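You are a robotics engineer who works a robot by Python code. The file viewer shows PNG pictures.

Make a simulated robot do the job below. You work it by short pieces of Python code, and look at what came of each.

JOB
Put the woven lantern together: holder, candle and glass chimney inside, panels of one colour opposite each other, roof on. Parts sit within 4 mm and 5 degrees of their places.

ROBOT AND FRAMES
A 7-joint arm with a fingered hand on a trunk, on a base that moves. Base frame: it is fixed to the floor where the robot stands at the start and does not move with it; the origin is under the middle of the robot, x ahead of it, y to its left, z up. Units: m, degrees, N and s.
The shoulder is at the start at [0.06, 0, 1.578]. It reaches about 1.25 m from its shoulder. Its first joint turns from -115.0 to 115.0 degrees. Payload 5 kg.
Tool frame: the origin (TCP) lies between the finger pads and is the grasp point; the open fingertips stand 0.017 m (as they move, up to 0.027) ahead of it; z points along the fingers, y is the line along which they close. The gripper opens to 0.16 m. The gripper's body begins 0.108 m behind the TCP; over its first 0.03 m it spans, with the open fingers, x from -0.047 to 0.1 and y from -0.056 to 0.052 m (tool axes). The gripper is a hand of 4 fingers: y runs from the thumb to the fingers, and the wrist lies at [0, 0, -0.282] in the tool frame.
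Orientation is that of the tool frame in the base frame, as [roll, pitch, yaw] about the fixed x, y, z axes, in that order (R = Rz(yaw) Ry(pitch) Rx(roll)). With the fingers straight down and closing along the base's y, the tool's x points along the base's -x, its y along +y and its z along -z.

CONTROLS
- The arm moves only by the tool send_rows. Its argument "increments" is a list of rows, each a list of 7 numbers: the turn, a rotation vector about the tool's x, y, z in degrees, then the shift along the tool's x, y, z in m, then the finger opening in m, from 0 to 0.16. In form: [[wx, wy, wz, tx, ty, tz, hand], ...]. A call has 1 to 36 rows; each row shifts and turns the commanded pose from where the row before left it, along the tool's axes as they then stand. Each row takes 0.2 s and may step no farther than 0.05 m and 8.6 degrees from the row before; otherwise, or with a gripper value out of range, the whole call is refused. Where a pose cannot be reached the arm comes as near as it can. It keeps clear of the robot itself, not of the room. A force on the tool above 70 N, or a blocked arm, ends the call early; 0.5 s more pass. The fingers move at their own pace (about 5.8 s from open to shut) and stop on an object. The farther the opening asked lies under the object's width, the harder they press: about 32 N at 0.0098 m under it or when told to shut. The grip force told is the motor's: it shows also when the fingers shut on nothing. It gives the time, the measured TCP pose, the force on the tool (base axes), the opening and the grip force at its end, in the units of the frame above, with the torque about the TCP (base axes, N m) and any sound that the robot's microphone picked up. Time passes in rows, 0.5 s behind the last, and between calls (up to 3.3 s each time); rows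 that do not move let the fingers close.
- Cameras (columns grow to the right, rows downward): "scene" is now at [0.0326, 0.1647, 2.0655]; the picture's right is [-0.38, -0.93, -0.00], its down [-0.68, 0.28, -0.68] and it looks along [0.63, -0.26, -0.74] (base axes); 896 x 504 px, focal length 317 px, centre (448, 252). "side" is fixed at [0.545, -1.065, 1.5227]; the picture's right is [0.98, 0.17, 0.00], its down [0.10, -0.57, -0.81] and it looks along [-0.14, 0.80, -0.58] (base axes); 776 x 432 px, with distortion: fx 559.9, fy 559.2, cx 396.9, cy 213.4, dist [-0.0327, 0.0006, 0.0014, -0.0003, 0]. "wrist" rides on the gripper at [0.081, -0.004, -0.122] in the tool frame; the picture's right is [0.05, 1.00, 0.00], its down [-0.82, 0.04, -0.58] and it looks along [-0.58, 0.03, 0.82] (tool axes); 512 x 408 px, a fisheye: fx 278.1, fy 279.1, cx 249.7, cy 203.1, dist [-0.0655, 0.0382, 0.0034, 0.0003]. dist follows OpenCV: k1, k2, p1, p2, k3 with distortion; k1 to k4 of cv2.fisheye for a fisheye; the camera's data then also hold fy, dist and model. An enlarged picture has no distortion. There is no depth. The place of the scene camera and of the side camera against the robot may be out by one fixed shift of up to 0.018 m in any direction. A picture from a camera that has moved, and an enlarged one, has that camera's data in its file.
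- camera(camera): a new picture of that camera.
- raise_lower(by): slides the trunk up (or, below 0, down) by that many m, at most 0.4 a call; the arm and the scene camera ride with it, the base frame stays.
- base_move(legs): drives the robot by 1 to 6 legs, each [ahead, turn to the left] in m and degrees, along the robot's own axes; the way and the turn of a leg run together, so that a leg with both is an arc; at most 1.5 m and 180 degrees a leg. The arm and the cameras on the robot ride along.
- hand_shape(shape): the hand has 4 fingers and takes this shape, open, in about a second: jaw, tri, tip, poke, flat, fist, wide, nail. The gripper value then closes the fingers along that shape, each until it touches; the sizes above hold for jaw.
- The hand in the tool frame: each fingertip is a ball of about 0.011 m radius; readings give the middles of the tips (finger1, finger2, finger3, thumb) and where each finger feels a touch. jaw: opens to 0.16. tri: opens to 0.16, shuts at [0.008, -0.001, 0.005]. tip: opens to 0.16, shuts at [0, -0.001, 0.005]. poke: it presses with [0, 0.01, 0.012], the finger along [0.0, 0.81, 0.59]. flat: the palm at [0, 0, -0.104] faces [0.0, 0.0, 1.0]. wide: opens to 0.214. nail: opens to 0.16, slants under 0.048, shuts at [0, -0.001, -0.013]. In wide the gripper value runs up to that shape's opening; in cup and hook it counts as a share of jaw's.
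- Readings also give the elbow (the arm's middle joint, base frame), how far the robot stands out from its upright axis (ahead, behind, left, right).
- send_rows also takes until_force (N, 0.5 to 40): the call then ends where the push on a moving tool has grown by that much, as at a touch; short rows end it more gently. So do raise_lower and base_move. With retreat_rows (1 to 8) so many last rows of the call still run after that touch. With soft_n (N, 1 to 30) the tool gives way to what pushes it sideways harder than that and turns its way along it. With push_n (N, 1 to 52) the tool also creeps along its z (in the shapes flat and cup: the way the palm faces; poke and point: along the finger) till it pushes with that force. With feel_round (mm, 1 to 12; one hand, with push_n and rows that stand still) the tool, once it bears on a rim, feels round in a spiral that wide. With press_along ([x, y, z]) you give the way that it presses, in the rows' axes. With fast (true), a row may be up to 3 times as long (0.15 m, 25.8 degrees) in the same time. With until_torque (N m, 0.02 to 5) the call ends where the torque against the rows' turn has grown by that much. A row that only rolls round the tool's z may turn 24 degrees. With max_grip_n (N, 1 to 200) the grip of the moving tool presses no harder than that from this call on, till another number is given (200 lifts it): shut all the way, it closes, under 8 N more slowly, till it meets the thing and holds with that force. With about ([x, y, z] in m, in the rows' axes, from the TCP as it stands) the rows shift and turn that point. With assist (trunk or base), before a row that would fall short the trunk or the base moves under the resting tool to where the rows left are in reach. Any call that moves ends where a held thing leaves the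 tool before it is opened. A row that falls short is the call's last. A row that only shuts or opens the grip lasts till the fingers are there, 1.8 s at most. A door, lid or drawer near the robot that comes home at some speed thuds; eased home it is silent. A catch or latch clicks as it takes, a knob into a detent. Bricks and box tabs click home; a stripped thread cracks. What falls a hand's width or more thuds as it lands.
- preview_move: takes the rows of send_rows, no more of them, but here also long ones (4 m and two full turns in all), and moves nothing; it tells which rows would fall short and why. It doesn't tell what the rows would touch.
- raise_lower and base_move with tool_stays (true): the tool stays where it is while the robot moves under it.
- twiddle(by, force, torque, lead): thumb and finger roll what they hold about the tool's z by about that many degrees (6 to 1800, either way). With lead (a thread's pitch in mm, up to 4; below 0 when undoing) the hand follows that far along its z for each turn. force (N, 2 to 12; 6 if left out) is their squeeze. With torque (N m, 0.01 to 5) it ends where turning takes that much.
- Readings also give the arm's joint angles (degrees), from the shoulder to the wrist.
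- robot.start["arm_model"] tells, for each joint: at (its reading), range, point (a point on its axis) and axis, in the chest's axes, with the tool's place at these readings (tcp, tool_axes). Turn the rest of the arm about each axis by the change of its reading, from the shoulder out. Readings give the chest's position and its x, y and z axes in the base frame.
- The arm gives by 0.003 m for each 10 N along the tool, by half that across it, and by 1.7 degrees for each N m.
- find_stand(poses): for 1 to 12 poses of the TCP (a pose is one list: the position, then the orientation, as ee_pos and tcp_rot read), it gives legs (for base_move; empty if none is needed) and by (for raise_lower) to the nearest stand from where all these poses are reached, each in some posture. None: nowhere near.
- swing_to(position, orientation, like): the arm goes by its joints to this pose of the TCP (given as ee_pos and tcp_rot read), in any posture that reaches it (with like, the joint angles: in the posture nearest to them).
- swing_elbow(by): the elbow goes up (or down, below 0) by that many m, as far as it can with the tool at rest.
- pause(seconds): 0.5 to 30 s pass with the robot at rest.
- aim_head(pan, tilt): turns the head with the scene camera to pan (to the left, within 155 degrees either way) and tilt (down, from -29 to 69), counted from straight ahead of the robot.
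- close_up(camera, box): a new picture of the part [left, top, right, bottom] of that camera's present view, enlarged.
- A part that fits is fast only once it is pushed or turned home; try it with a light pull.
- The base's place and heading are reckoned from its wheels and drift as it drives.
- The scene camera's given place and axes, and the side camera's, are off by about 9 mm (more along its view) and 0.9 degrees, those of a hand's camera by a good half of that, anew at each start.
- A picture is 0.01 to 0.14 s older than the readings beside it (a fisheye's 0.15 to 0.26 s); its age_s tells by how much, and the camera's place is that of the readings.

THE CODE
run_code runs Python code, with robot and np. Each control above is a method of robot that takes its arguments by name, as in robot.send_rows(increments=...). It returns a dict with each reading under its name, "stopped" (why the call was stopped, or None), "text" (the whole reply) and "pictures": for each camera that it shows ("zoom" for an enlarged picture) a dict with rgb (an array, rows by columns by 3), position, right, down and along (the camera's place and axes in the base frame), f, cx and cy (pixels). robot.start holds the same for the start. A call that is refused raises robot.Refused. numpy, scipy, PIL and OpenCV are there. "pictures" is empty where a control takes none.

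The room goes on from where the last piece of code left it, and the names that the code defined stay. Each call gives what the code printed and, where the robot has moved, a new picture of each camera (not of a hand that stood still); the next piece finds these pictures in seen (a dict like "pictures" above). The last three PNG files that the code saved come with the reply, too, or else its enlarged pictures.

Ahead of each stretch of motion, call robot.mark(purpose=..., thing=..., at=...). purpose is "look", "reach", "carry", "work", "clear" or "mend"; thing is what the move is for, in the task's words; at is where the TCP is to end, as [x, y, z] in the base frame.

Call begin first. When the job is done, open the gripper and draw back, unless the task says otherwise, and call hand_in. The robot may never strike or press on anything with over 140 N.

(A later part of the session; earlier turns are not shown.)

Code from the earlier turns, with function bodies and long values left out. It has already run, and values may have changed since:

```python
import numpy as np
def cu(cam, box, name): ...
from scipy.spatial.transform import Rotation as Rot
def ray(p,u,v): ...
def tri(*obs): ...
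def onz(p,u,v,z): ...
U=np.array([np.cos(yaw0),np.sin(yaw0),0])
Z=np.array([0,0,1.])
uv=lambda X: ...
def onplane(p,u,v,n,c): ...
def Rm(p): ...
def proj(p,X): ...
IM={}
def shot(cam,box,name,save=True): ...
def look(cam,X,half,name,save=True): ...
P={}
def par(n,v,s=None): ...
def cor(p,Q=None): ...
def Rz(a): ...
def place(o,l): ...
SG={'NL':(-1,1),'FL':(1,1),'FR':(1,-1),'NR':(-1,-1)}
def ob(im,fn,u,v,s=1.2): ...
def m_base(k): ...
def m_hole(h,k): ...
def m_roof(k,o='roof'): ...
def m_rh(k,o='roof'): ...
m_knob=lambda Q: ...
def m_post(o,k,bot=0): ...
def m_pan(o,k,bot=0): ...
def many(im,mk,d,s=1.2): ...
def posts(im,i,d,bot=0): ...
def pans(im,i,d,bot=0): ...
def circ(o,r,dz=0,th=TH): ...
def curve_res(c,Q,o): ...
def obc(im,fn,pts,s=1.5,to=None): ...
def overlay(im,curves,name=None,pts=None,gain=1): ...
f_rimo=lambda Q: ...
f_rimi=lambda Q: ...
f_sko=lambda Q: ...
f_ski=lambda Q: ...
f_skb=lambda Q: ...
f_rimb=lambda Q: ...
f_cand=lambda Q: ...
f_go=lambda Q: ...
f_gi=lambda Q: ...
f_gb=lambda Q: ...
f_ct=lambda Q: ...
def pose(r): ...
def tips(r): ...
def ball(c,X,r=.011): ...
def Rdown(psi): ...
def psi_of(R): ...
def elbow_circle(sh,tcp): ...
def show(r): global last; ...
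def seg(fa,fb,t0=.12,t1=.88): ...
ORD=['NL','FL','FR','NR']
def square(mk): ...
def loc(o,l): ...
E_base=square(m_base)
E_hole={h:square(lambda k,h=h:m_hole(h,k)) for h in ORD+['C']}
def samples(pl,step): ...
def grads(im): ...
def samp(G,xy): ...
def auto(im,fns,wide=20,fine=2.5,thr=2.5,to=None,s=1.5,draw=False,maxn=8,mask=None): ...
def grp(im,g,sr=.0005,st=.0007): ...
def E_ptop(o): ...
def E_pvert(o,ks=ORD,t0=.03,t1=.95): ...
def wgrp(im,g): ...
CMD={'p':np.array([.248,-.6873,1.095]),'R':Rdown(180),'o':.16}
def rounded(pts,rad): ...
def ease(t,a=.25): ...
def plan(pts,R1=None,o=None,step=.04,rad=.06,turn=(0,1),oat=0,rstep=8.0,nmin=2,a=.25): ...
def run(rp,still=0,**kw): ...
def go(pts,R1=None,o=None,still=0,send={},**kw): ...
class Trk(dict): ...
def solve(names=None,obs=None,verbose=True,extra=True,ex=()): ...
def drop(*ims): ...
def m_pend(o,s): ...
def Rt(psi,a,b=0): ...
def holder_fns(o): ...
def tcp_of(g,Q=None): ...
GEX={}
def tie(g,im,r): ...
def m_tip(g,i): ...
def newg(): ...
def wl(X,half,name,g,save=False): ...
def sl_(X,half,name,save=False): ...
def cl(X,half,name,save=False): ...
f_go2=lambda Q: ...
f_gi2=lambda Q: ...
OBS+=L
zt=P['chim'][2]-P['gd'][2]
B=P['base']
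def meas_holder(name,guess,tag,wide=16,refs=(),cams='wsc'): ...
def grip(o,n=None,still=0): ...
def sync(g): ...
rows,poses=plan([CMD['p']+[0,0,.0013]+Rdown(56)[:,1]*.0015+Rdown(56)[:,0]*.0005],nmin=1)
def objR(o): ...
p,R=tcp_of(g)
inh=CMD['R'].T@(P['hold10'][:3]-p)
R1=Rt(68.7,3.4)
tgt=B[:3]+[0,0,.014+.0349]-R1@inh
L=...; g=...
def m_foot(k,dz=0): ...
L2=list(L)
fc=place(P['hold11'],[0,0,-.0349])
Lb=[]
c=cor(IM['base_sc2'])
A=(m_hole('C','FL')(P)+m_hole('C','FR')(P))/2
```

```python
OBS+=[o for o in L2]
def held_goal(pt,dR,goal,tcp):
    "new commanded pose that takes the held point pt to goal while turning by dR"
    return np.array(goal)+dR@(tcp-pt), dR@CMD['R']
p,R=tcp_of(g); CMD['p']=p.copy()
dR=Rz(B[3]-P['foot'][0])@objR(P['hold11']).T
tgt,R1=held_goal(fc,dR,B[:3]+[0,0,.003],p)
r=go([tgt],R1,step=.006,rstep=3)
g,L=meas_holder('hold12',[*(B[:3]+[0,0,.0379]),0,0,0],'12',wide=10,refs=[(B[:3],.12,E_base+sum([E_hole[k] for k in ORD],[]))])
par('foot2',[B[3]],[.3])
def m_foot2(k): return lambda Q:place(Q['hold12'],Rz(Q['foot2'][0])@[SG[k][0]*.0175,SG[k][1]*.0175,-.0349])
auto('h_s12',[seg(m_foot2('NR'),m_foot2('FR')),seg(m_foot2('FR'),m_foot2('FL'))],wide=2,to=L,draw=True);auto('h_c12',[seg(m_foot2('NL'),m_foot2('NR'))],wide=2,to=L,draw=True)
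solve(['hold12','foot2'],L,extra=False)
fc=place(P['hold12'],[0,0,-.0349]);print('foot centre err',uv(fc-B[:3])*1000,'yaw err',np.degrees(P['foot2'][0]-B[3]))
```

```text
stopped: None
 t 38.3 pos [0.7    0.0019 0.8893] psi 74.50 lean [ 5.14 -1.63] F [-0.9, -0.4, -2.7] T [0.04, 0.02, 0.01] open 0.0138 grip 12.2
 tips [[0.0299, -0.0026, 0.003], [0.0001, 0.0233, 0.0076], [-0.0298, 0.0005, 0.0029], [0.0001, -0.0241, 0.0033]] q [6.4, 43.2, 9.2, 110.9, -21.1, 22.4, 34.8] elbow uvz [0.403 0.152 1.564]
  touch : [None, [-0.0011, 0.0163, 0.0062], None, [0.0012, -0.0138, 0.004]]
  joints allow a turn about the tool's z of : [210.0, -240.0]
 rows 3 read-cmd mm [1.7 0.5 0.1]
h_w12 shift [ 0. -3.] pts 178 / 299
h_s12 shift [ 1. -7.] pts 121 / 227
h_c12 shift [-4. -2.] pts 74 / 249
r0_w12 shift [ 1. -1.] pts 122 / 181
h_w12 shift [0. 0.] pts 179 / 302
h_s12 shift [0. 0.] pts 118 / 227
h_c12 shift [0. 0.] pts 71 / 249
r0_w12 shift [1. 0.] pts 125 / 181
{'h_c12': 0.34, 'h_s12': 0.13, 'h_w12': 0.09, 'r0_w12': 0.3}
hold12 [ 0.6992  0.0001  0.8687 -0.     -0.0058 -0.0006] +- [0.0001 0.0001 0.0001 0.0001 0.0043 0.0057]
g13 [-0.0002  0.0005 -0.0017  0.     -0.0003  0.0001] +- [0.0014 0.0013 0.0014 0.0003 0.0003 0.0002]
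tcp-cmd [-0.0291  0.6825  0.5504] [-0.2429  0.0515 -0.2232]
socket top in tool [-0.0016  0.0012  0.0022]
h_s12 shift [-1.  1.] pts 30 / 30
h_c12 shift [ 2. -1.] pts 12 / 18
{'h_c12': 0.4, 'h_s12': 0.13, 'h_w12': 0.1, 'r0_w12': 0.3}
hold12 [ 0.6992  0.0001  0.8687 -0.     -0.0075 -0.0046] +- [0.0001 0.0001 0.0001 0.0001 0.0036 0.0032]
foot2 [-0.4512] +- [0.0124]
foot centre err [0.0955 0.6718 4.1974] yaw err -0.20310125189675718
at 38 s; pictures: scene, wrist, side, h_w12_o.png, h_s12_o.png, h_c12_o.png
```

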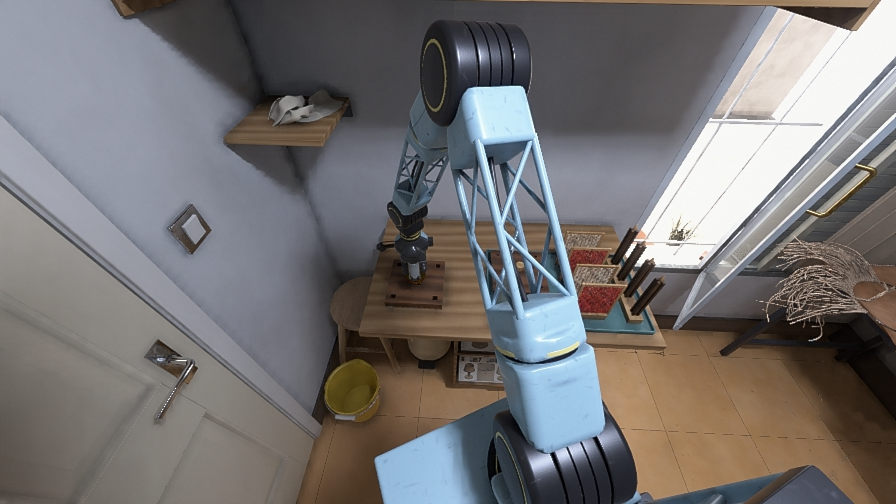

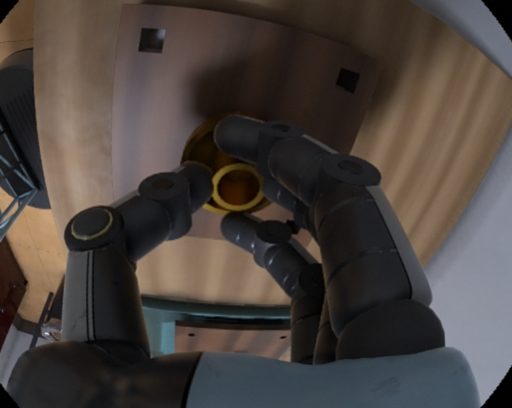

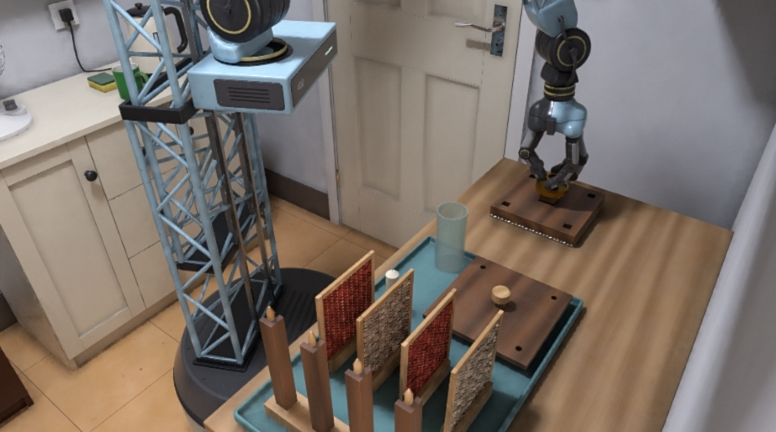

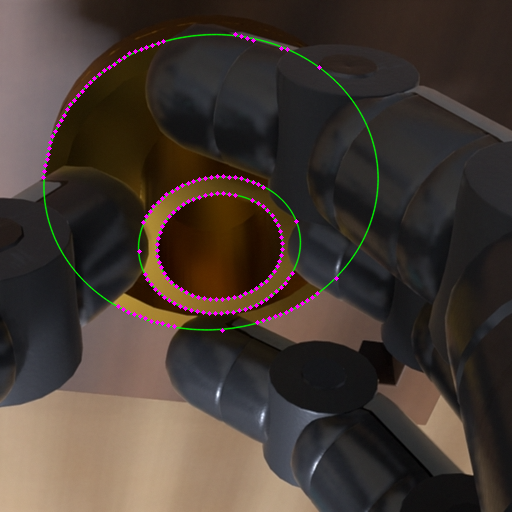

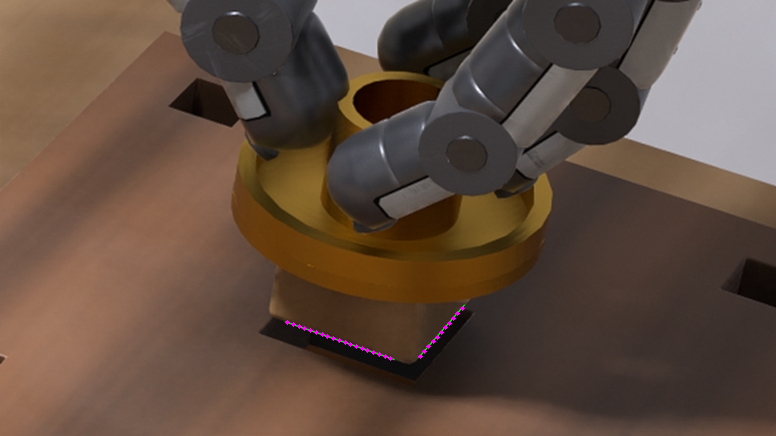

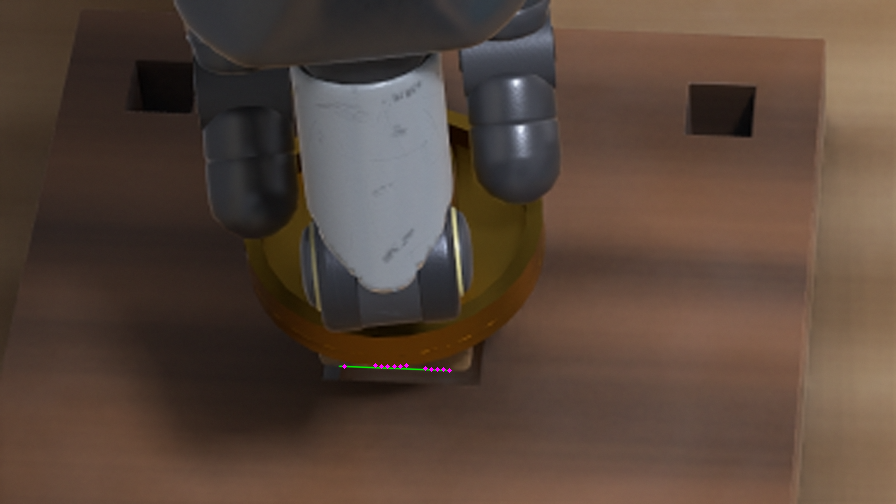

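```python
sync(g); p0=CMD['p'].copy(); d=-(fc-B[:3]); d[2]=0
r=go([p0+d-[0,0,.003],p0+d-[0,0,.030]],step=.004,rad=.001,a=.1,send=dict(until_force=8))
print('sank',(p0-CMD['p'])*1000)
g,L=meas_holder('hold13',[*(B[:3]+[0,0,.0391-(p0-CMD['p'])[2]]),0,0,0],'13',wide=14,refs=[(B[:3],.12,E_base+sum([E_hole[k] for k in ORD],[]))])
print(uv(P['hold13'][:3]-B[:3])*1000)
```

```text
stopped: None
 t 40.4 pos [0.6984 0.0014 0.8616] psi 74.50 lean [ 5.24 -1.66] F [0.2, -1.7, 4.3] T [-0.01, 0.03, 0.0] open 0.0138 grip 11.7
 tips [[0.0299, -0.0026, 0.003], [-0.0006, 0.023, 0.0072], [-0.0298, 0.0005, 0.0029], [0.0005, -0.0252, 0.0036]] q [5.2, 45.9, 7.7, 110.5, -21.5, 19.9, 35.4] elbow uvz [0.415 0.163 1.545]
  touch : [None, [-0.0014, 0.0152, 0.0058], None, [0.001, -0.0144, 0.0042]]
  joints allow a turn about the tool's z of : [210.0, -240.0]
 rows 9 read-cmd mm [ 0.5 -0.2  1.8]
sank [ 0.3725  0.5672 30.    ]
h_w13 shift [-4.  6.] pts 164 / 299
h_s13 shift [ -2. -12.] pts 123 / 229
h_c13 shift [-2. -4.] pts 71 / 250
r0_w13 shift [ 2. -1.] pts 117 / 169
h_w13 shift [0. 0.] pts 183 / 304
h_s13 shift [-1.  0.] pts 125 / 229
h_c13 shift [ 0. -2.] pts 70 / 253
r0_w13 shift [ 1. -1.] pts 123 / 169
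{'h_c13': 0.36, 'h_s13': 0.14, 'h_w13': 0.14, 'r0_w13': 0.31}
hold13 [ 0.6985 -0.0004  0.8415 -0.     -0.0169 -0.0209] +- [0.0001 0.0001 0.0001 0.0001 0.0043 0.0054]
g14 [ 0.0008  0.0014 -0.0003 -0.     -0.0003 -0.0001] +- [0.0014 0.0017 0.0013 0.0003 0.0003 0.0002]
tcp-cmd [-0.317   0.1913  2.7377] [-0.1773  0.0722 -0.1378]
socket top in tool [-0.0016  0.0008  0.002 ]
[-0.624   0.062  11.9402]
at 40 s; pictures: scene, wrist, side, h_w13_o.png, h_s13_o.png, h_c13_o.png
```

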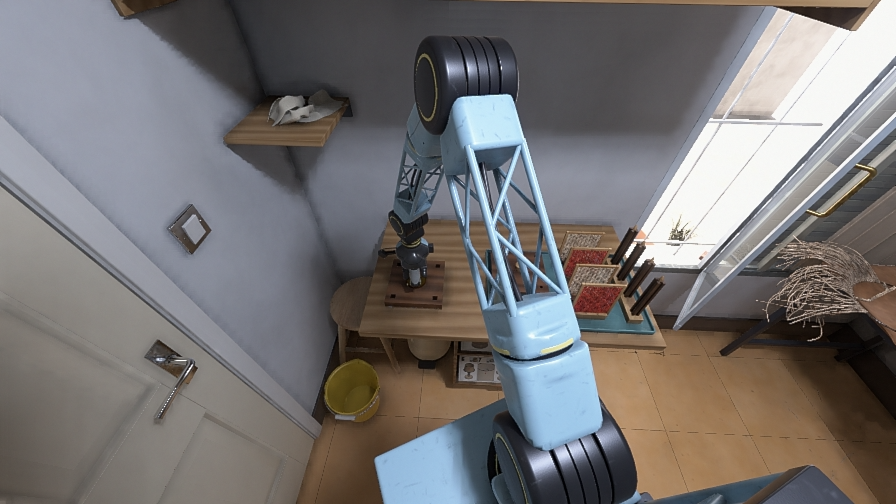

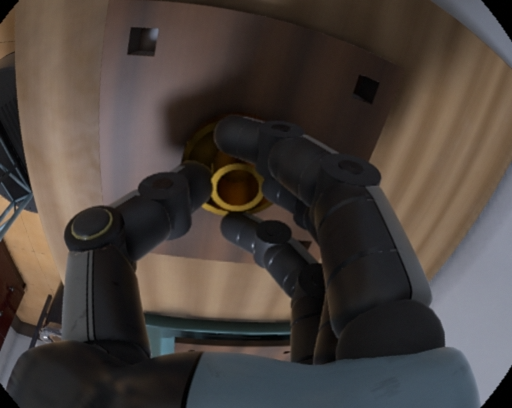

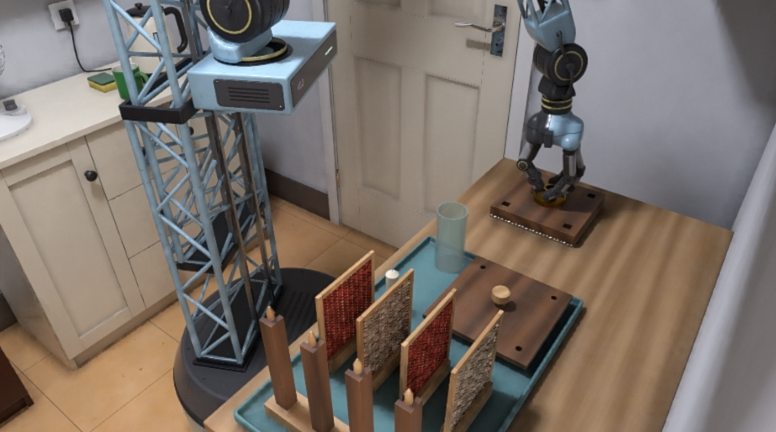

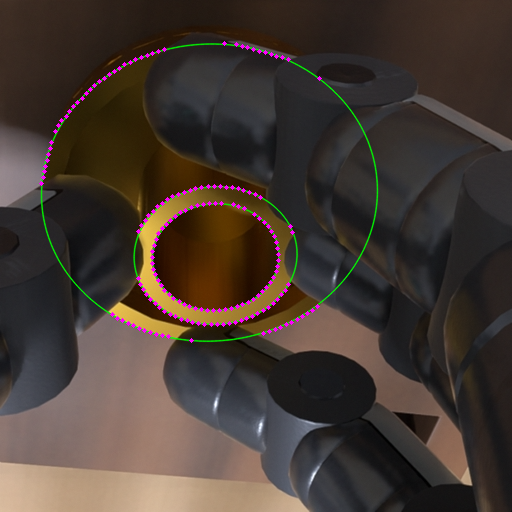

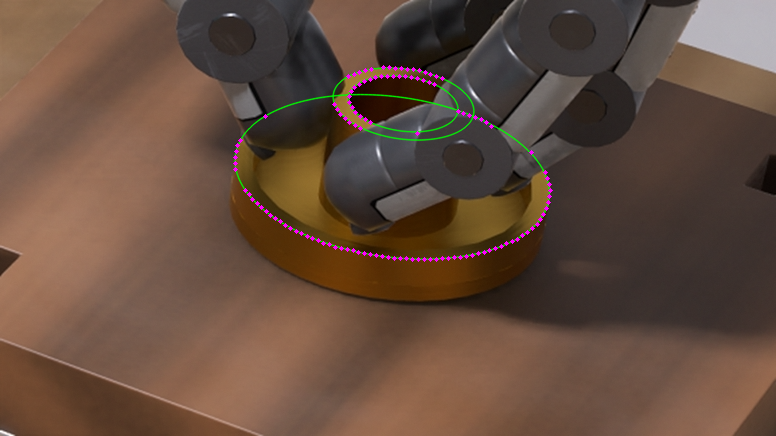

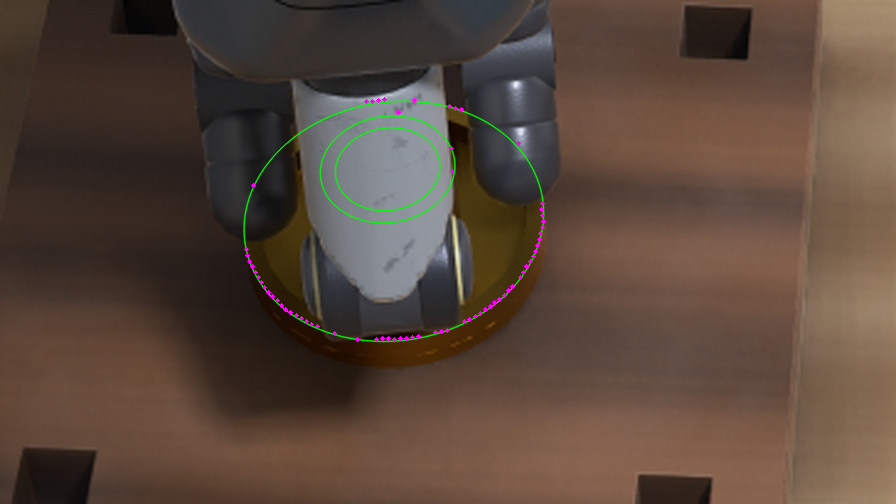

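```python
robot.mark(purpose='work',thing='holder',at=(CMD['p']-[0,0,.003]).tolist())
r=go([CMD['p']+[.0005,-.0005,-.0035]],step=.002,still=2); print(r['text'])
```

```text
stopped: None
 t 41.2 pos [0.6993 0.     0.8587] psi 74.50 lean [ 5.24 -1.66] F [0.7, -1.6, 7.7] T [0.03, 0.01, 0.01] open 0.0141 grip 11.7
 tips [[0.0299, -0.0026, 0.003], [-0.0006, 0.023, 0.0062], [-0.0298, 0.0005, 0.0029], [0.0006, -0.0247, 0.0029]] q [5.2, 46.1, 7.6, 110.4, -21.6, 19.7, 35.4] elbow uvz [0.418 0.163 1.543]
  mean force : [0.41, -1.7, 7.04]
  touch : [None, [-0.0011, 0.0152, 0.0052], None, [0.0013, -0.0147, 0.004]]
  joints allow a turn about the tool's z of : [210.0, -240.0]
 rows 4 read-cmd mm [ 0.9 -1.1  2.4]
time: 41.2
ee_pos: [0.6993, 0.0, 0.8587]
tcp_rot: [174.5, 0.2, 74.5]
contact_force: [0.7, -1.6, 7.7]
mean force: [0.41, -1.7, 7.04]
wrist_torque: [0.03, 0.01, 0.01]
opening: 0.0141
grip_force: 11.7
shape: jaw
fingertips: [[0.0299, -0.0026, 0.003], [-0.0006, 0.023, 0.0062], [-0.0298, 0.0005, 0.0029], [0.0006, -0.0247, 0.0029]]
touch: [-, [-0.0011, 0.0152, 0.0052], -, [0.0013, -0.0147, 0.004]]
joint angles: [5.2, 46.1, 7.6, 110.4, -21.6, 19.7, 35.4]
elbow: [0.4479, -0.0305, 1.5432]
joints allow a turn about the tool's z of: [210.0, -240.0]
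trunk travel left (down, up): [-0.583, 0.407]
robot x, y, heading: [-0.0027, -0.0002, 0.0]
stands out: [0.768, 0.31, 0.35, 0.35]
chest position: [0.0001, -0.0005, 1.2272]
chest axes: [[1.0, 0.0, 0.0002], [0.0, 1.0, 0.0], [-0.0002, 0.0, 1.0]]
head pan, tilt: [-22.3, 47.4]
at 41 s; pictures: scene, wrist, side
```

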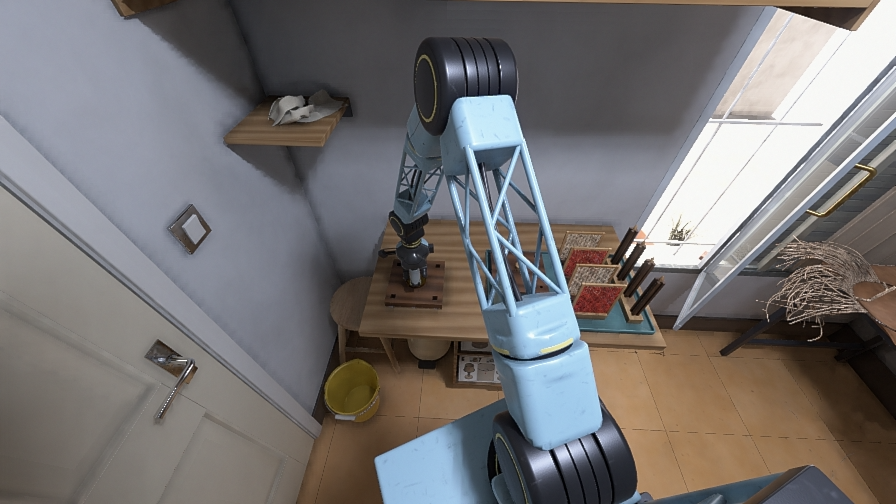

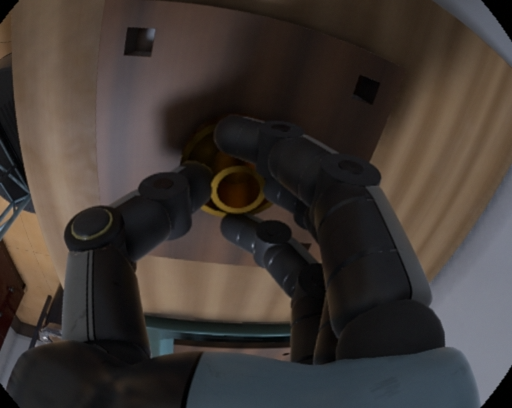

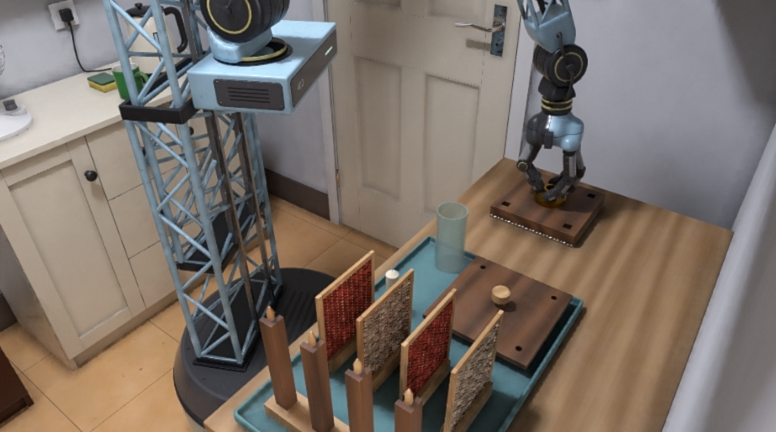

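```python
BREF=[(B[:3],.12,E_base+sum([E_hole[k] for k in ORD],[]))]
g,L=meas_holder('hold14',P['hold13'],'14',wide=8,refs=BREF,cams='ws')
print(uv(P['hold14'][:3]-B[:3])*1000)
```

```text
h_w14 shift [ 3. -1.] pts 181 / 298
h_s14 shift [3. 3.] pts 131 / 227
r0_w14 shift [ 1. -1.] pts 119 / 169
h_w14 shift [0. 0.] pts 174 / 298
h_s14 shift [0. 0.] pts 122 / 229
r0_w14 shift [1. 0.] pts 120 / 169
{'h_s14': 0.13, 'h_w14': 0.12, 'r0_w14': 0.23}
hold14 [ 0.6989 -0.0005  0.8412 -0.     -0.002  -0.0023] +- [0.0001 0.0002 0.0001 0.0001 0.0046 0.0061]
g15 [ 0.0004  0.0005 -0.0012  0.0001 -0.0003 -0.0002] +- [0.0014 0.0014 0.0013 0.0003 0.0003 0.0003]
tcp-cmd [-0.1926  0.3616  3.486 ] [-0.2169 -0.0747 -0.1746]
socket top in tool [-0.0016  0.0012 -0.0003]
[-0.1922  0.2199 11.5441]
at 41 s; pictures: h_w14_o.png, h_s14_o.png
```

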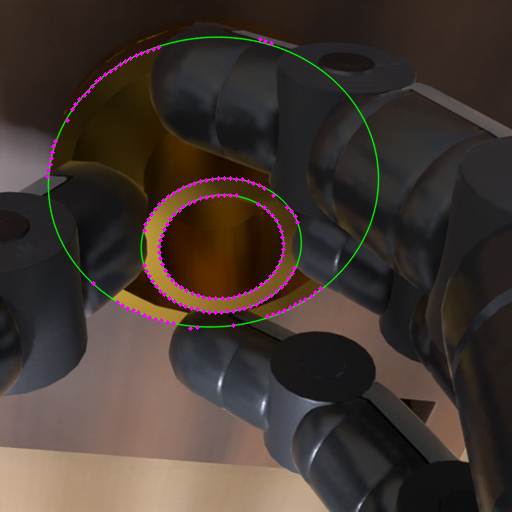

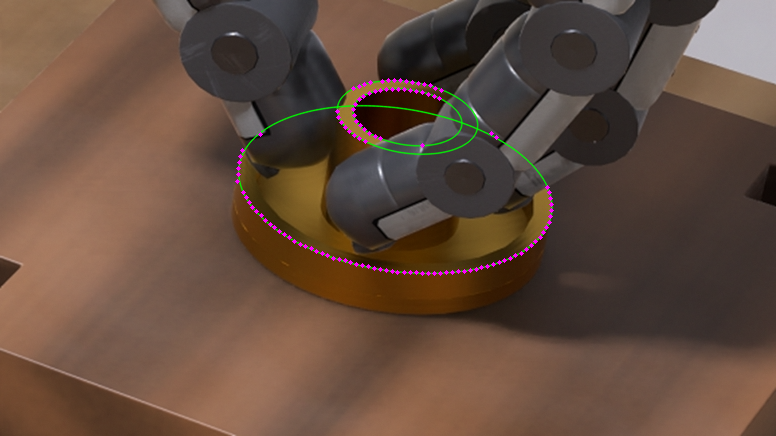

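```python
r=go([CMD['p']+[0,0,.0065]],step=.003,still=2)
g,L=meas_holder('hold15',P['hold14']+[0,0,.001,0,0,0],'15',wide=10,refs=BREF,cams='ws')
print(uv(P['hold15'][:3]-B[:3])*1000)
```

```text
stopped: None
 t 42.3 pos [0.699  0.0013 0.862 ] psi 74.50 lean [ 5.14 -1.63] F [-0.7, 0.5, -1.3] T [0.03, -0.01, -0.04] open 0.014 grip 12.3
 tips [[0.0299, -0.0026, 0.003], [0.0001, 0.0231, 0.0069], [-0.0298, 0.0005, 0.0029], [0.0, -0.0247, 0.0044]] q [5.4, 45.9, 7.8, 110.4, -21.4, 20.1, 35.2] elbow uvz [0.415 0.161 1.543]
  mean force : [-0.08, 0.26, -1.95]
  touch : [None, [-0.0009, 0.0156, 0.0058], None, [0.0015, -0.0146, 0.0055]]
  joints allow a turn about the tool's z of : [210.0, -240.0]
 rows 5 read-cmd mm [ 0.6  0.2 -0.8]
h_w15 shift [2. 1.] pts 178 / 299
h_s15 shift [ 0. -1.] pts 128 / 229
r0_w15 shift [ 0. -3.] pts 83 / 169
h_w15 shift [ 0. -1.] pts 179 / 302
h_s15 shift [0. 0.] pts 125 / 229
r0_w15 shift [1. 0.] pts 122 / 171
{'h_s15': 0.13, 'h_w15': 0.11, 'r0_w15': 0.23}
hold15 [ 0.6988 -0.0005  0.8424 -0.     -0.0104 -0.0054] +- [0.0001 0.0002 0.0001 0.0001 0.0045 0.006 ]
g16 [-0.0002  0.0014 -0.0003 -0.0004 -0.0007 -0.0016] +- [0.0014 0.0014 0.0013 0.0003 0.0003 0.0003]
tcp-cmd [ 0.0338  0.3909 -0.512 ] [-0.1778  0.0513 -0.1957]
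socket top in tool [-0.0016  0.0007  0.0009]
[-0.2799  0.1506 12.7428]
at 42 s; pictures: scene, wrist, side, h_w15_o.png, h_s15_o.png
```

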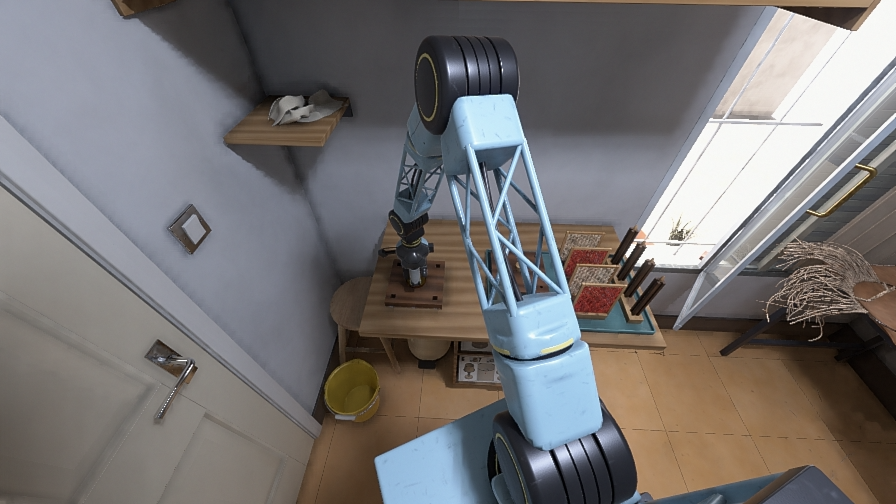

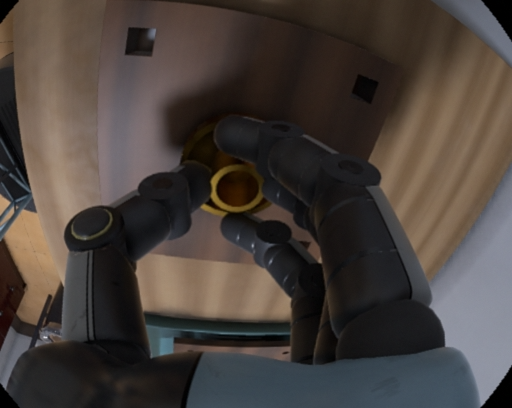

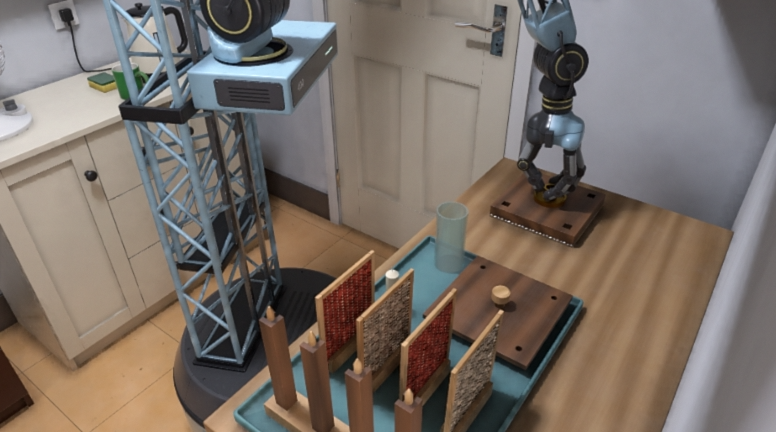

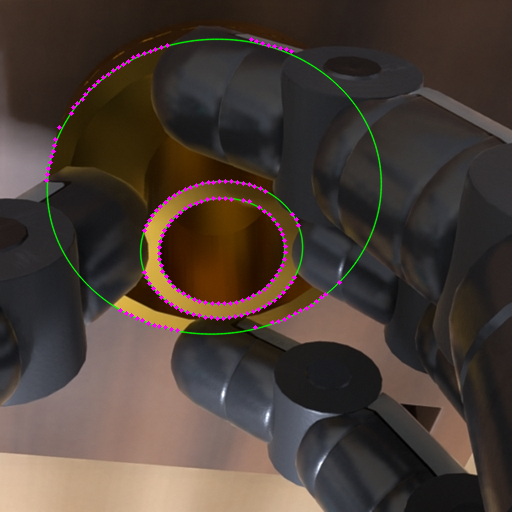

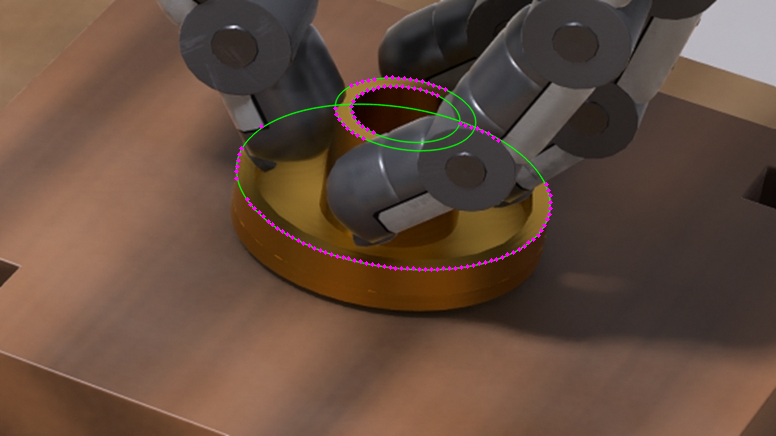

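```python
sync(g)
robot.mark(purpose='clear',thing='holder',at=(CMD['p']+[0,0,.1]).tolist())
r=grip(.036)
K=P['cand']; Rk=Rt(100,4.2); MID=np.array([0,.0008,.0053])
tk=K-[0,0,.014]-Rk@MID
robot.mark(purpose='reach',thing='candle',at=tk.tolist())
r=go([[*CMD['p'][:2],1.0],[*tk[:2],1.02],tk+[0,0,.05]],Rk,.045,rad=[.1,.06],turn=(.15,.8),oat=.03)
g=newg(); par('holdF',[*(B[:3]+[0,0,.0115]),0,0,0],[1,1,1,1e-4,.2,.2]); hfF=holder_fns('holdF')
def check_holder(tag):
    L=[];sl_(P['holdF'][:3],.09,'hF_s'+tag);cl(P['holdF'][:3],.11,'hF_c'+tag)
    for im in ('hF_s'+tag,'hF_c'+tag):
        auto(im,sum([E_hole[k] for k in ORD],[]),wide=6,to=[]); auto(im,[hfF['rimo'],hfF['sko'],hfF['ski']],wide=6,to=L,draw=im[3]=='s')
    solve(['holdF'],L,extra=False); print('holder vs base',uv(P['holdF'][:3]-B[:3])*1000); return L
Lh=check_holder('1')
wl(K,.035,'k_w5',g); wl(P['hold']+U*.1,.08,'k_w5b',g); sl_(K,.05,'k_s5'); L=[]
auto('k_w5',[f_cand],wide=15,to=L,draw=True); auto('k_s5',[f_cand],wide=8,to=L,draw=True)
solve([g],L,extra=False,ex=[GEX[g]]); p,R=tcp_of(g); print('tcp-cmd',(p-CMD['p'])*1000)
```

```text
stopped: None
 t 44.0 pos [0.699  0.0012 0.8625] psi 74.50 lean [ 5.14 -1.63] F [0.3, 1.2, 0.8] T [-0.01, -0.01, 0.02] open 0.0398 grip 0.1
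 tips [[0.0301, 0.0285, 0.0064], [-0.0005, 0.0282, 0.0061], [-0.0305, 0.0278, 0.0061], [0.0001, -0.0353, 0.0038]] q [5.4, 45.8, 7.8, 110.4, -21.4, 20.1, 35.2] elbow uvz [0.418 0.16  1.544]
  mean force : [0.13, 0.16, -0.52]
  joints allow a turn about the tool's z of : [210.0, -240.0]
stopped: None
 t 48.9 pos [ 0.4166 -0.3699  0.9324] psi 100.10 lean [4.23 0.75] F [0.3, 0.0, -0.3] T [-0.01, 0.01, 0.01] open 0.0446 grip 0.1
 tips [[0.0304, 0.0332, 0.0061], [0.0004, 0.0329, 0.006], [-0.0298, 0.0332, 0.006], [0.0001, -0.0353, 0.0038]] q [66.3, 33.5, 21.2, 127.7, -23.7, 19.9, -36.4] elbow uvz [ 0.299 -0.165  1.621]
  joints allow a turn about the tool's z of : [290.0, -180.0]
 rows 22 read-cmd mm [ 1.1 -0.   0.6]
hF_s1 shift [0. 0.] pts 56 / 56
hF_s1 shift [0. 0.] pts 111 / 126
hF_c1 shift [0. 0.] pts 61 / 61
hF_c1 shift [0. 0.] pts 130 / 134
{'hF_c1': 0.06, 'hF_s1': 0.09}
holdF [ 0.6991 -0.0007  0.8412  0.     -0.0008 -0.0001] +- [0.0002 0.0002 0.0002 0.0001 0.0085 0.0085]
holder vs base [ 0.0932  0.0483 11.5577]
k_w5 shift [-2. -8.] pts 69 / 74
k_s5 shift [-1. -1.] pts 32 / 42
{'k_s5': 0.29, 'k_w5': 0.18}
g17 [-0.0005 -0.0001  0.0006  0.0005 -0.0012 -0.    ] +- [0.0015 0.0015 0.0016 0.0003 0.0004 0.0005]
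tcp-cmd [0.1258 0.2846 1.424 ]
at 49 s; pictures: scene, wrist, side, hF_s1_o.png, k_w5_o.png, k_s5_o.png
```

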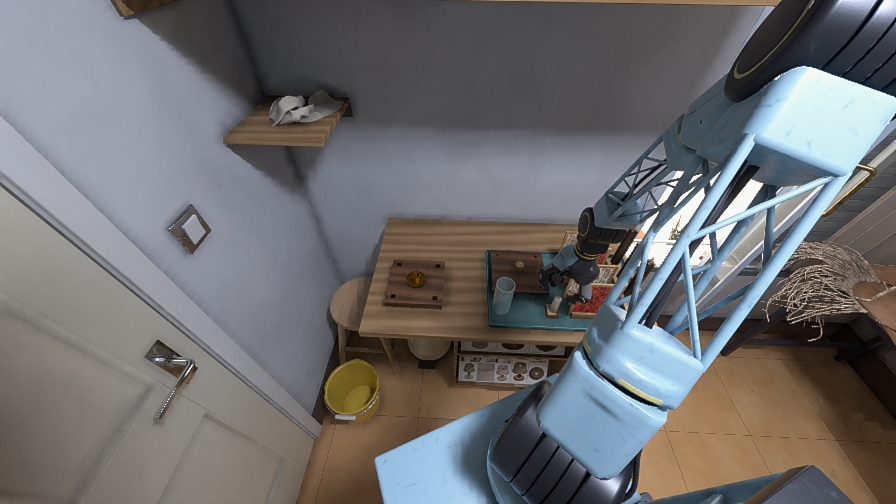

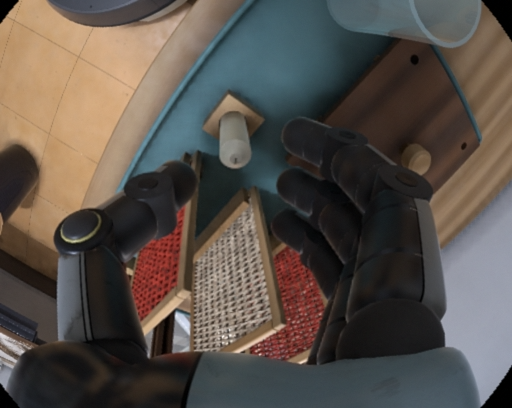

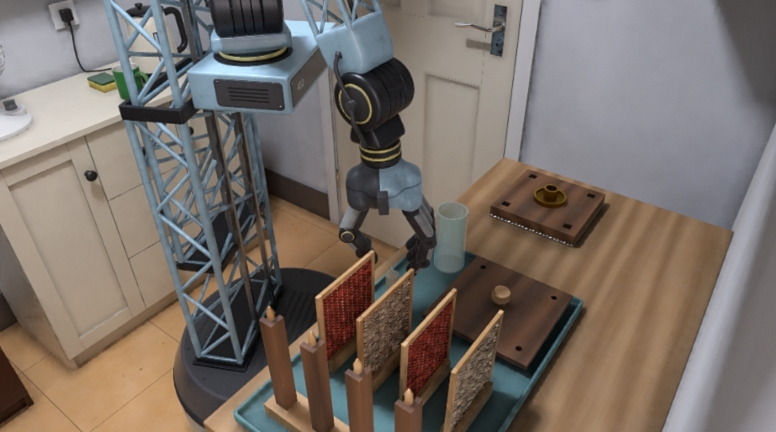

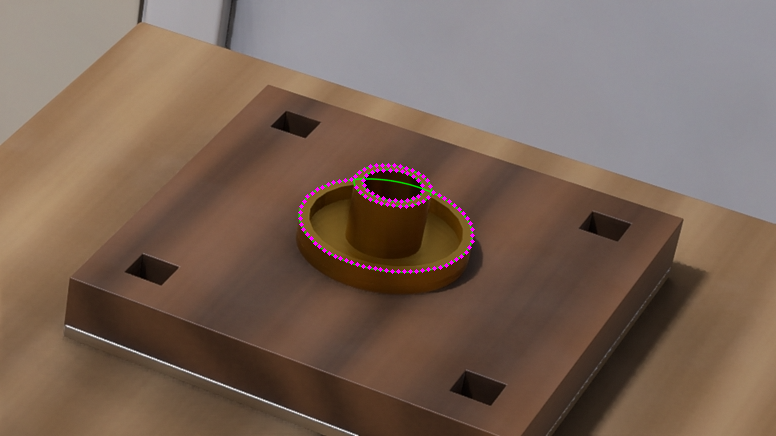

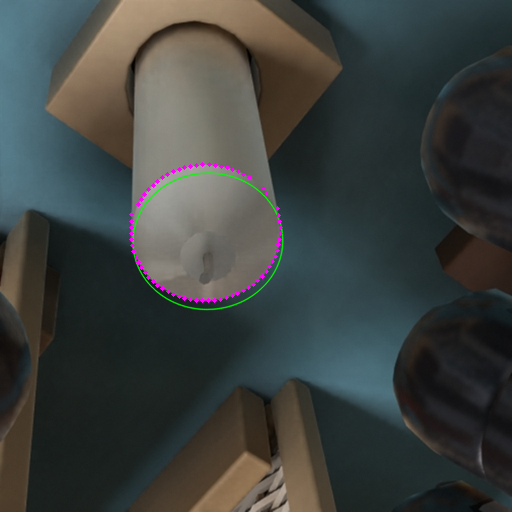

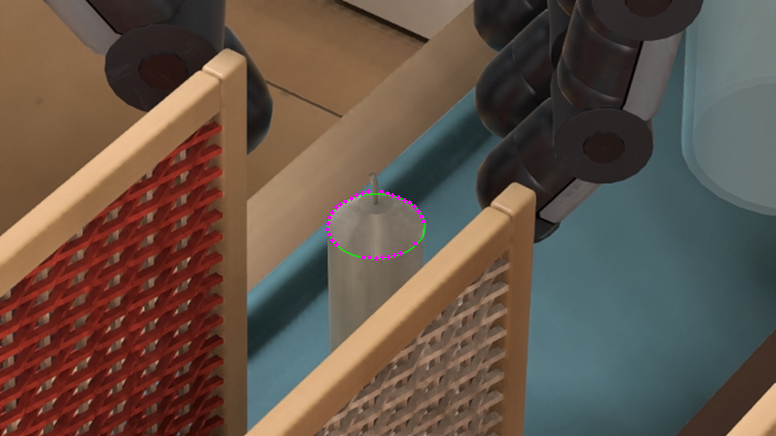

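```python
OBS+=L+Lh; sync(g)
r=go([tk],step=.008,a=.1,send=dict(until_force=5))
g=newg(); wl(K,.03,'k_w6',g); L=[]; sh=auto('k_w6',[f_cand],wide=20,to=L,draw=True); solve([g],L,extra=False,ex=[GEX[g]]); p,R=tcp_of(g); e=R.T@(K-[0,0,.014]-p)-MID; print('pinch err',e*1000,len(L[0][2]))
if not r['stopped'] and 'touch' not in r and abs(e[:2]).max()<.0015 and len(L[0][2])>50: r=grip(0.0,10,still=2)
```

```text
stopped: None
 t 51.4 pos [ 0.4158 -0.3695  0.8801] psi 100.00 lean [4.23 0.75] F [0.0, 0.1, -0.1] T [0.0, 0.0, -0.04] open 0.0446 grip 0.0
 tips [[0.0304, 0.0332, 0.0061], [0.0004, 0.0329, 0.006], [-0.0298, 0.0332, 0.006], [0.0001, -0.0353, 0.0038]] q [61.8, 39.1, 15.8, 127.1, -26.3, 14.1, -34.2] elbow uvz [ 0.34  -0.169  1.587]
  joints allow a turn about the tool's z of : [300.0, -180.0]
 rows 8 read-cmd mm [ 0.3  0.4 -1.7]
k_w6 shift [-3. -6.] pts 43 / 83
{'k_w6': 0.17}
g18 [-0.0004 -0.0003 -0.001   0.0003 -0.      0.0009] +- [0.0015 0.0015 0.0016 0.0003 0.0004 0.0005]
pinch err [ 0.6771  0.2087 -1.3378] 43
at 51 s; pictures: scene, wrist, side, k_w6_o.png
```

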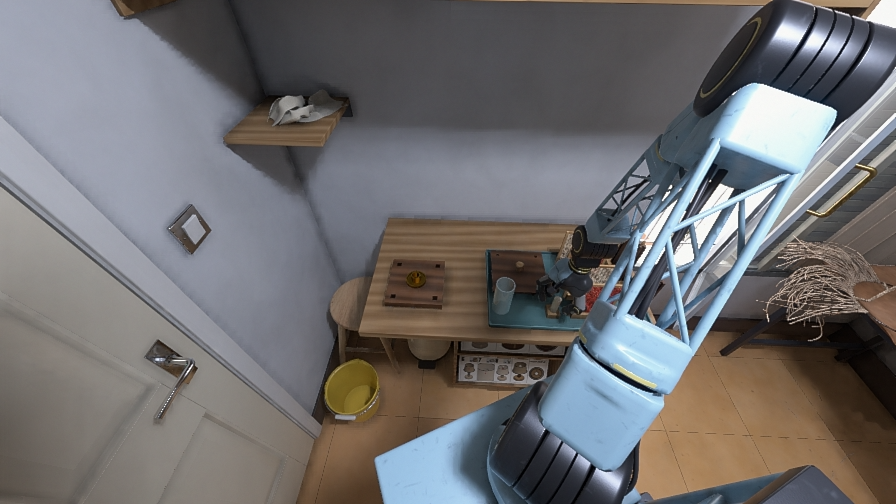

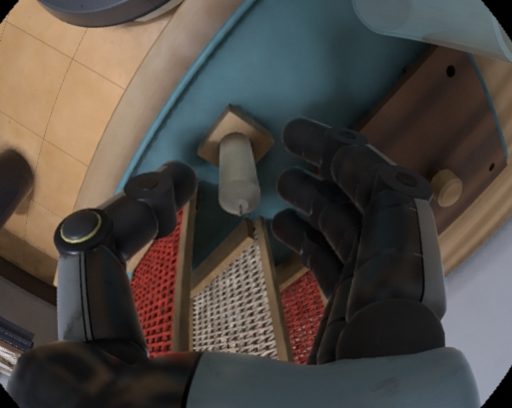

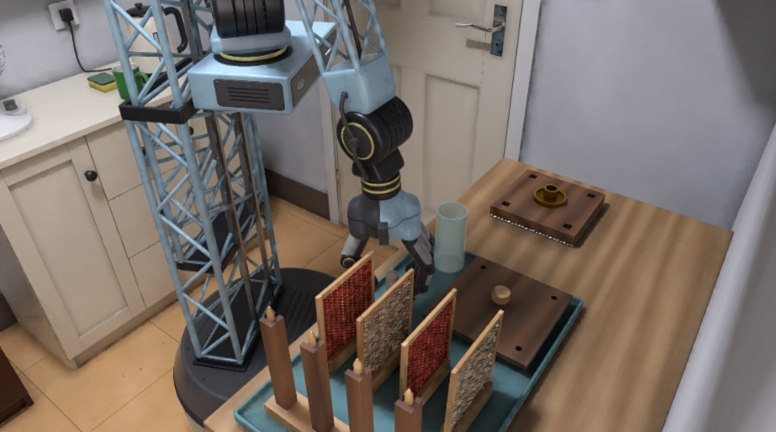

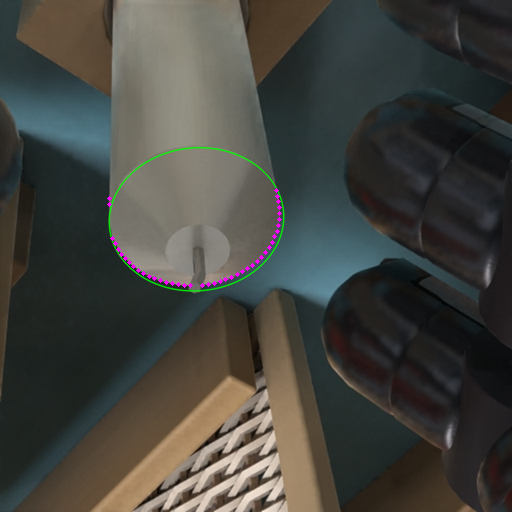

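```python
def sync(g,k=.3): CMD['p']=CMD['p']+k*(tcp_of(g)[0]-CMD['p'])
sync(g,.8)
r=grip(0.0,10,still=2)
```

```text
stopped: None
 t 54.1 pos [ 0.4156 -0.3695  0.8801] psi 100.00 lean [4.25 0.65] F [0.8, 0.0, 0.0] T [-0.04, -0.02, -0.01] open 0.0091 grip 10.3
 tips [[0.0302, 0.0052, 0.0037], [0.0001, 0.0231, 0.0067], [-0.0298, 0.0048, 0.0038], [0.001, -0.0163, 0.0024]] q [61.8, 39.1, 15.7, 127.1, -26.3, 14.1, -34.2] elbow uvz [ 0.34  -0.169  1.587]
  mean force : [0.03, 0.03, 0.06]
  touch : [None, [0.0, 0.0149, 0.0061], None, [0.0003, -0.0073, 0.0049]]
  joints allow a turn about the tool's z of : [300.0, -180.0]
at 54 s; pictures: scene, wrist, side
```

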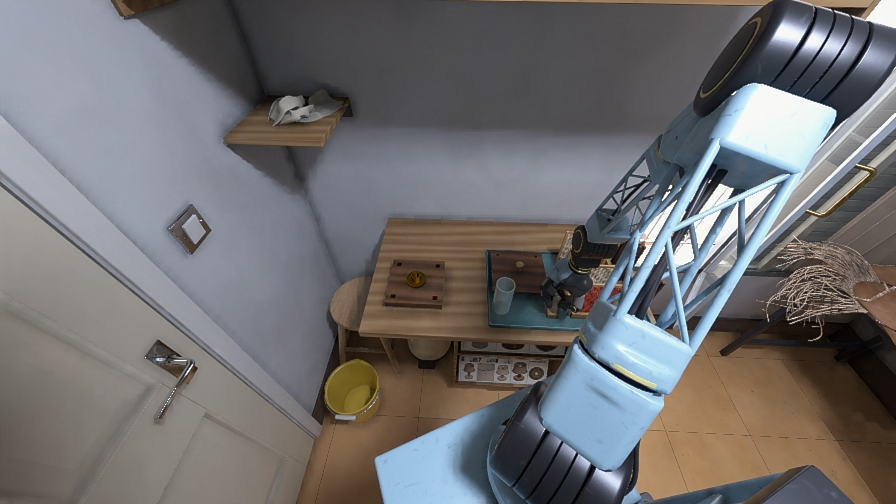

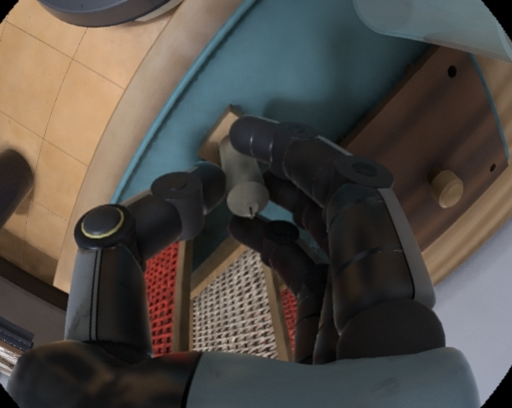

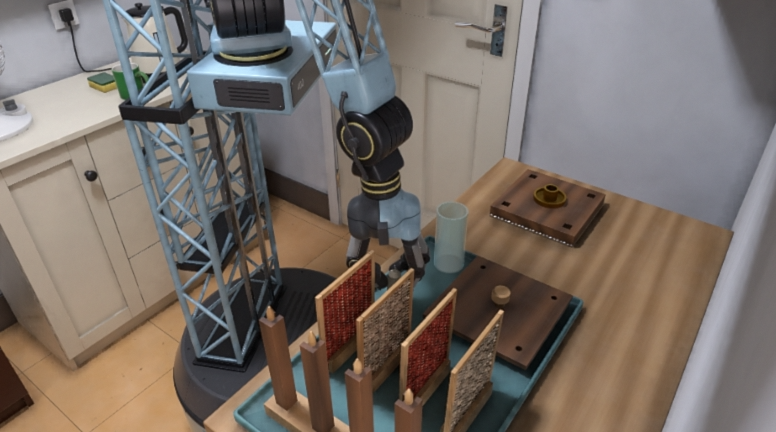

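```python
HS=place(P['holdF'],[0,0,P['hd'][4]])
bot=np.array([K[0],K[1],zt]); inh=CMD['R'].T@(bot-CMD['p'])
R1=Rt(80,6.0); tgt=HS+[0,0,.014]-R1@inh
robot.mark(purpose='carry',thing='candle',at=(tgt-[0,0,.038]).tolist())
r=go([[*CMD['p'][:2],1.06],[*tgt[:2],1.05],tgt],R1,step=.036,rad=[.07,.09],turn=(.3,.85))
def cyl_sil(o,rad,z0,z1,im,side):
    C=cor(IM[im])['position']
    def f(Q):
        A=place(Q[o],[0,0,z0]);Bq=place(Q[o],[0,0,z1]);ax=(Bq-A)/np.linalg.norm(Bq-A);d=C-A;d=d-ax*(d@ax);D=np.linalg.norm(d);d=d/D
        n=d*rad/D+side*np.cross(ax,d)*np.sqrt(1-(rad/D)**2); return np.array([A+rad*n,Bq+rad*n])
    return f
def near_arc(o,rad,dz,im,span=75):
    C=cor(IM[im])['position']; a0=np.arctan2(C[1]-P[o][1],C[0]-P[o][0]); th=a0+np.radians(np.linspace(-span,span,61))
    return lambda Q:circ(Q[o],rad,dz(Q),th)
par('clen',[K[2]-zt],[.005])
def meas_candle(name,guess,tag,wide=14):
    g=newg(); par(name,guess,[1,1,1,1e-4,.2,.2]); h=np.array(guess[:3]); rc=P['cd'][0]
    wl(h,.03,'k_w'+tag,g); wl(B[:3],.12,'kb_w'+tag,g); sl_(h-[0,0,.055],.06,'k_s'+tag); cl(h-Z*.055,.06,'k_c'+tag)
    top=lambda Q:circ(Q[name],rc)
    for it in range(3):
        L=[];w=wide if it==0 else 2; fi=5 if it==0 else 2.5
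        auto('kb_w'+tag,BREF[0][2],wide=w,to=L); auto('k_w'+tag,[top]+[cyl_sil(name,rc,0,-.008,'k_w'+tag,s) for s in (1,-1)],wide=w+6*(it==0),to=L,draw=it==2)
        for im in ('k_s'+tag,'k_c'+tag):
            auto(im,[cyl_sil(name,rc,-.035,-.075,im,s) for s in (1,-1)]+[near_arc(name,rc,lambda Q:-Q['clen'][0],im)],wide=w,fine=fi,to=L,draw=it==2)
        solve([name,g,'clen'],L,extra=False,ex=[GEX[g]],verbose=it==2)
    b=place(P[name],[0,0,-P['clen'][0]]); print('tcp-cmd',(tcp_of(g)[0]-CMD['p'])*1000,'bottom vs socket',(b-HS)*1000); return g,L,b
g,L,b=meas_candle('cand2',[*(HS+[0,0,.014+P['clen'][0]]),0,0,0],'7')
```

```text
stopped: None
 t 59.8 pos [0.6949 0.0013 0.9482] psi 80.20 lean [ 5.92 -0.92] F [-0.6, 0.3, -0.9] T [0.01, -0.01, -0.02] open 0.0085 grip 10.3
 tips [[0.0302, 0.0052, 0.0037], [0.0005, 0.0221, 0.0065], [-0.0294, 0.0039, 0.0046], [0.0005, -0.0168, 0.0045]] q [13.7, 38.2, 17.8, 112.5, -26.6, 27.1, 33.1] elbow uvz [0.385 0.106 1.594]
  touch : [None, [0.0004, 0.0144, 0.0062], None, [0.0, -0.0072, 0.0053]]
  joints allow a turn about the tool's z of : [220.0, -240.0]
 rows 26 read-cmd mm [-0.6  1.9  1.5]
kb_w7 shift [ 3. -3.] pts 121 / 199
k_w7 shift [13.  2.] pts 80 / 93
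k_s7 shift [ -1. -10.] pts 49 / 56
k_c7 shift [ 0. -8.] pts 37 / 54
kb_w7 shift [0. 0.] pts 146 / 200
k_w7 shift [0. 0.] pts 84 / 96
k_s7 shift [-1.  1.] pts 49 / 56
k_c7 shift [ 0. -2.] pts 41 / 54
kb_w7 shift [1. 0.] pts 137 / 200
k_w7 shift [0. 0.] pts 85 / 96
k_s7 shift [-1.  1.] pts 48 / 56
k_c7 shift [ 0. -2.] pts 39 / 54
{'k_c7': 0.68, 'k_s7': 0.46, 'k_w7': 0.18, 'kb_w7': 0.35}
cand2 [ 0.6993 -0.001   0.9577 -0.      0.0042  0.0148] +- [0.0002 0.0003 0.0005 0.0001 0.0048 0.0042]
g19 [-0.0006  0.0009 -0.0023 -0.0012 -0.0009 -0.0006] +- [0.0014 0.0014 0.0014 0.0004 0.0004 0.0004]
clen [0.0801] +- [0.0005]
tcp-cmd [-0.8169  1.2322  0.6884] bottom vs socket [-1.0611  0.0459 17.4453]
at 60 s; pictures: scene, wrist, side, k_w7_o.png, k_s7_o.png, k_c7_o.png
```

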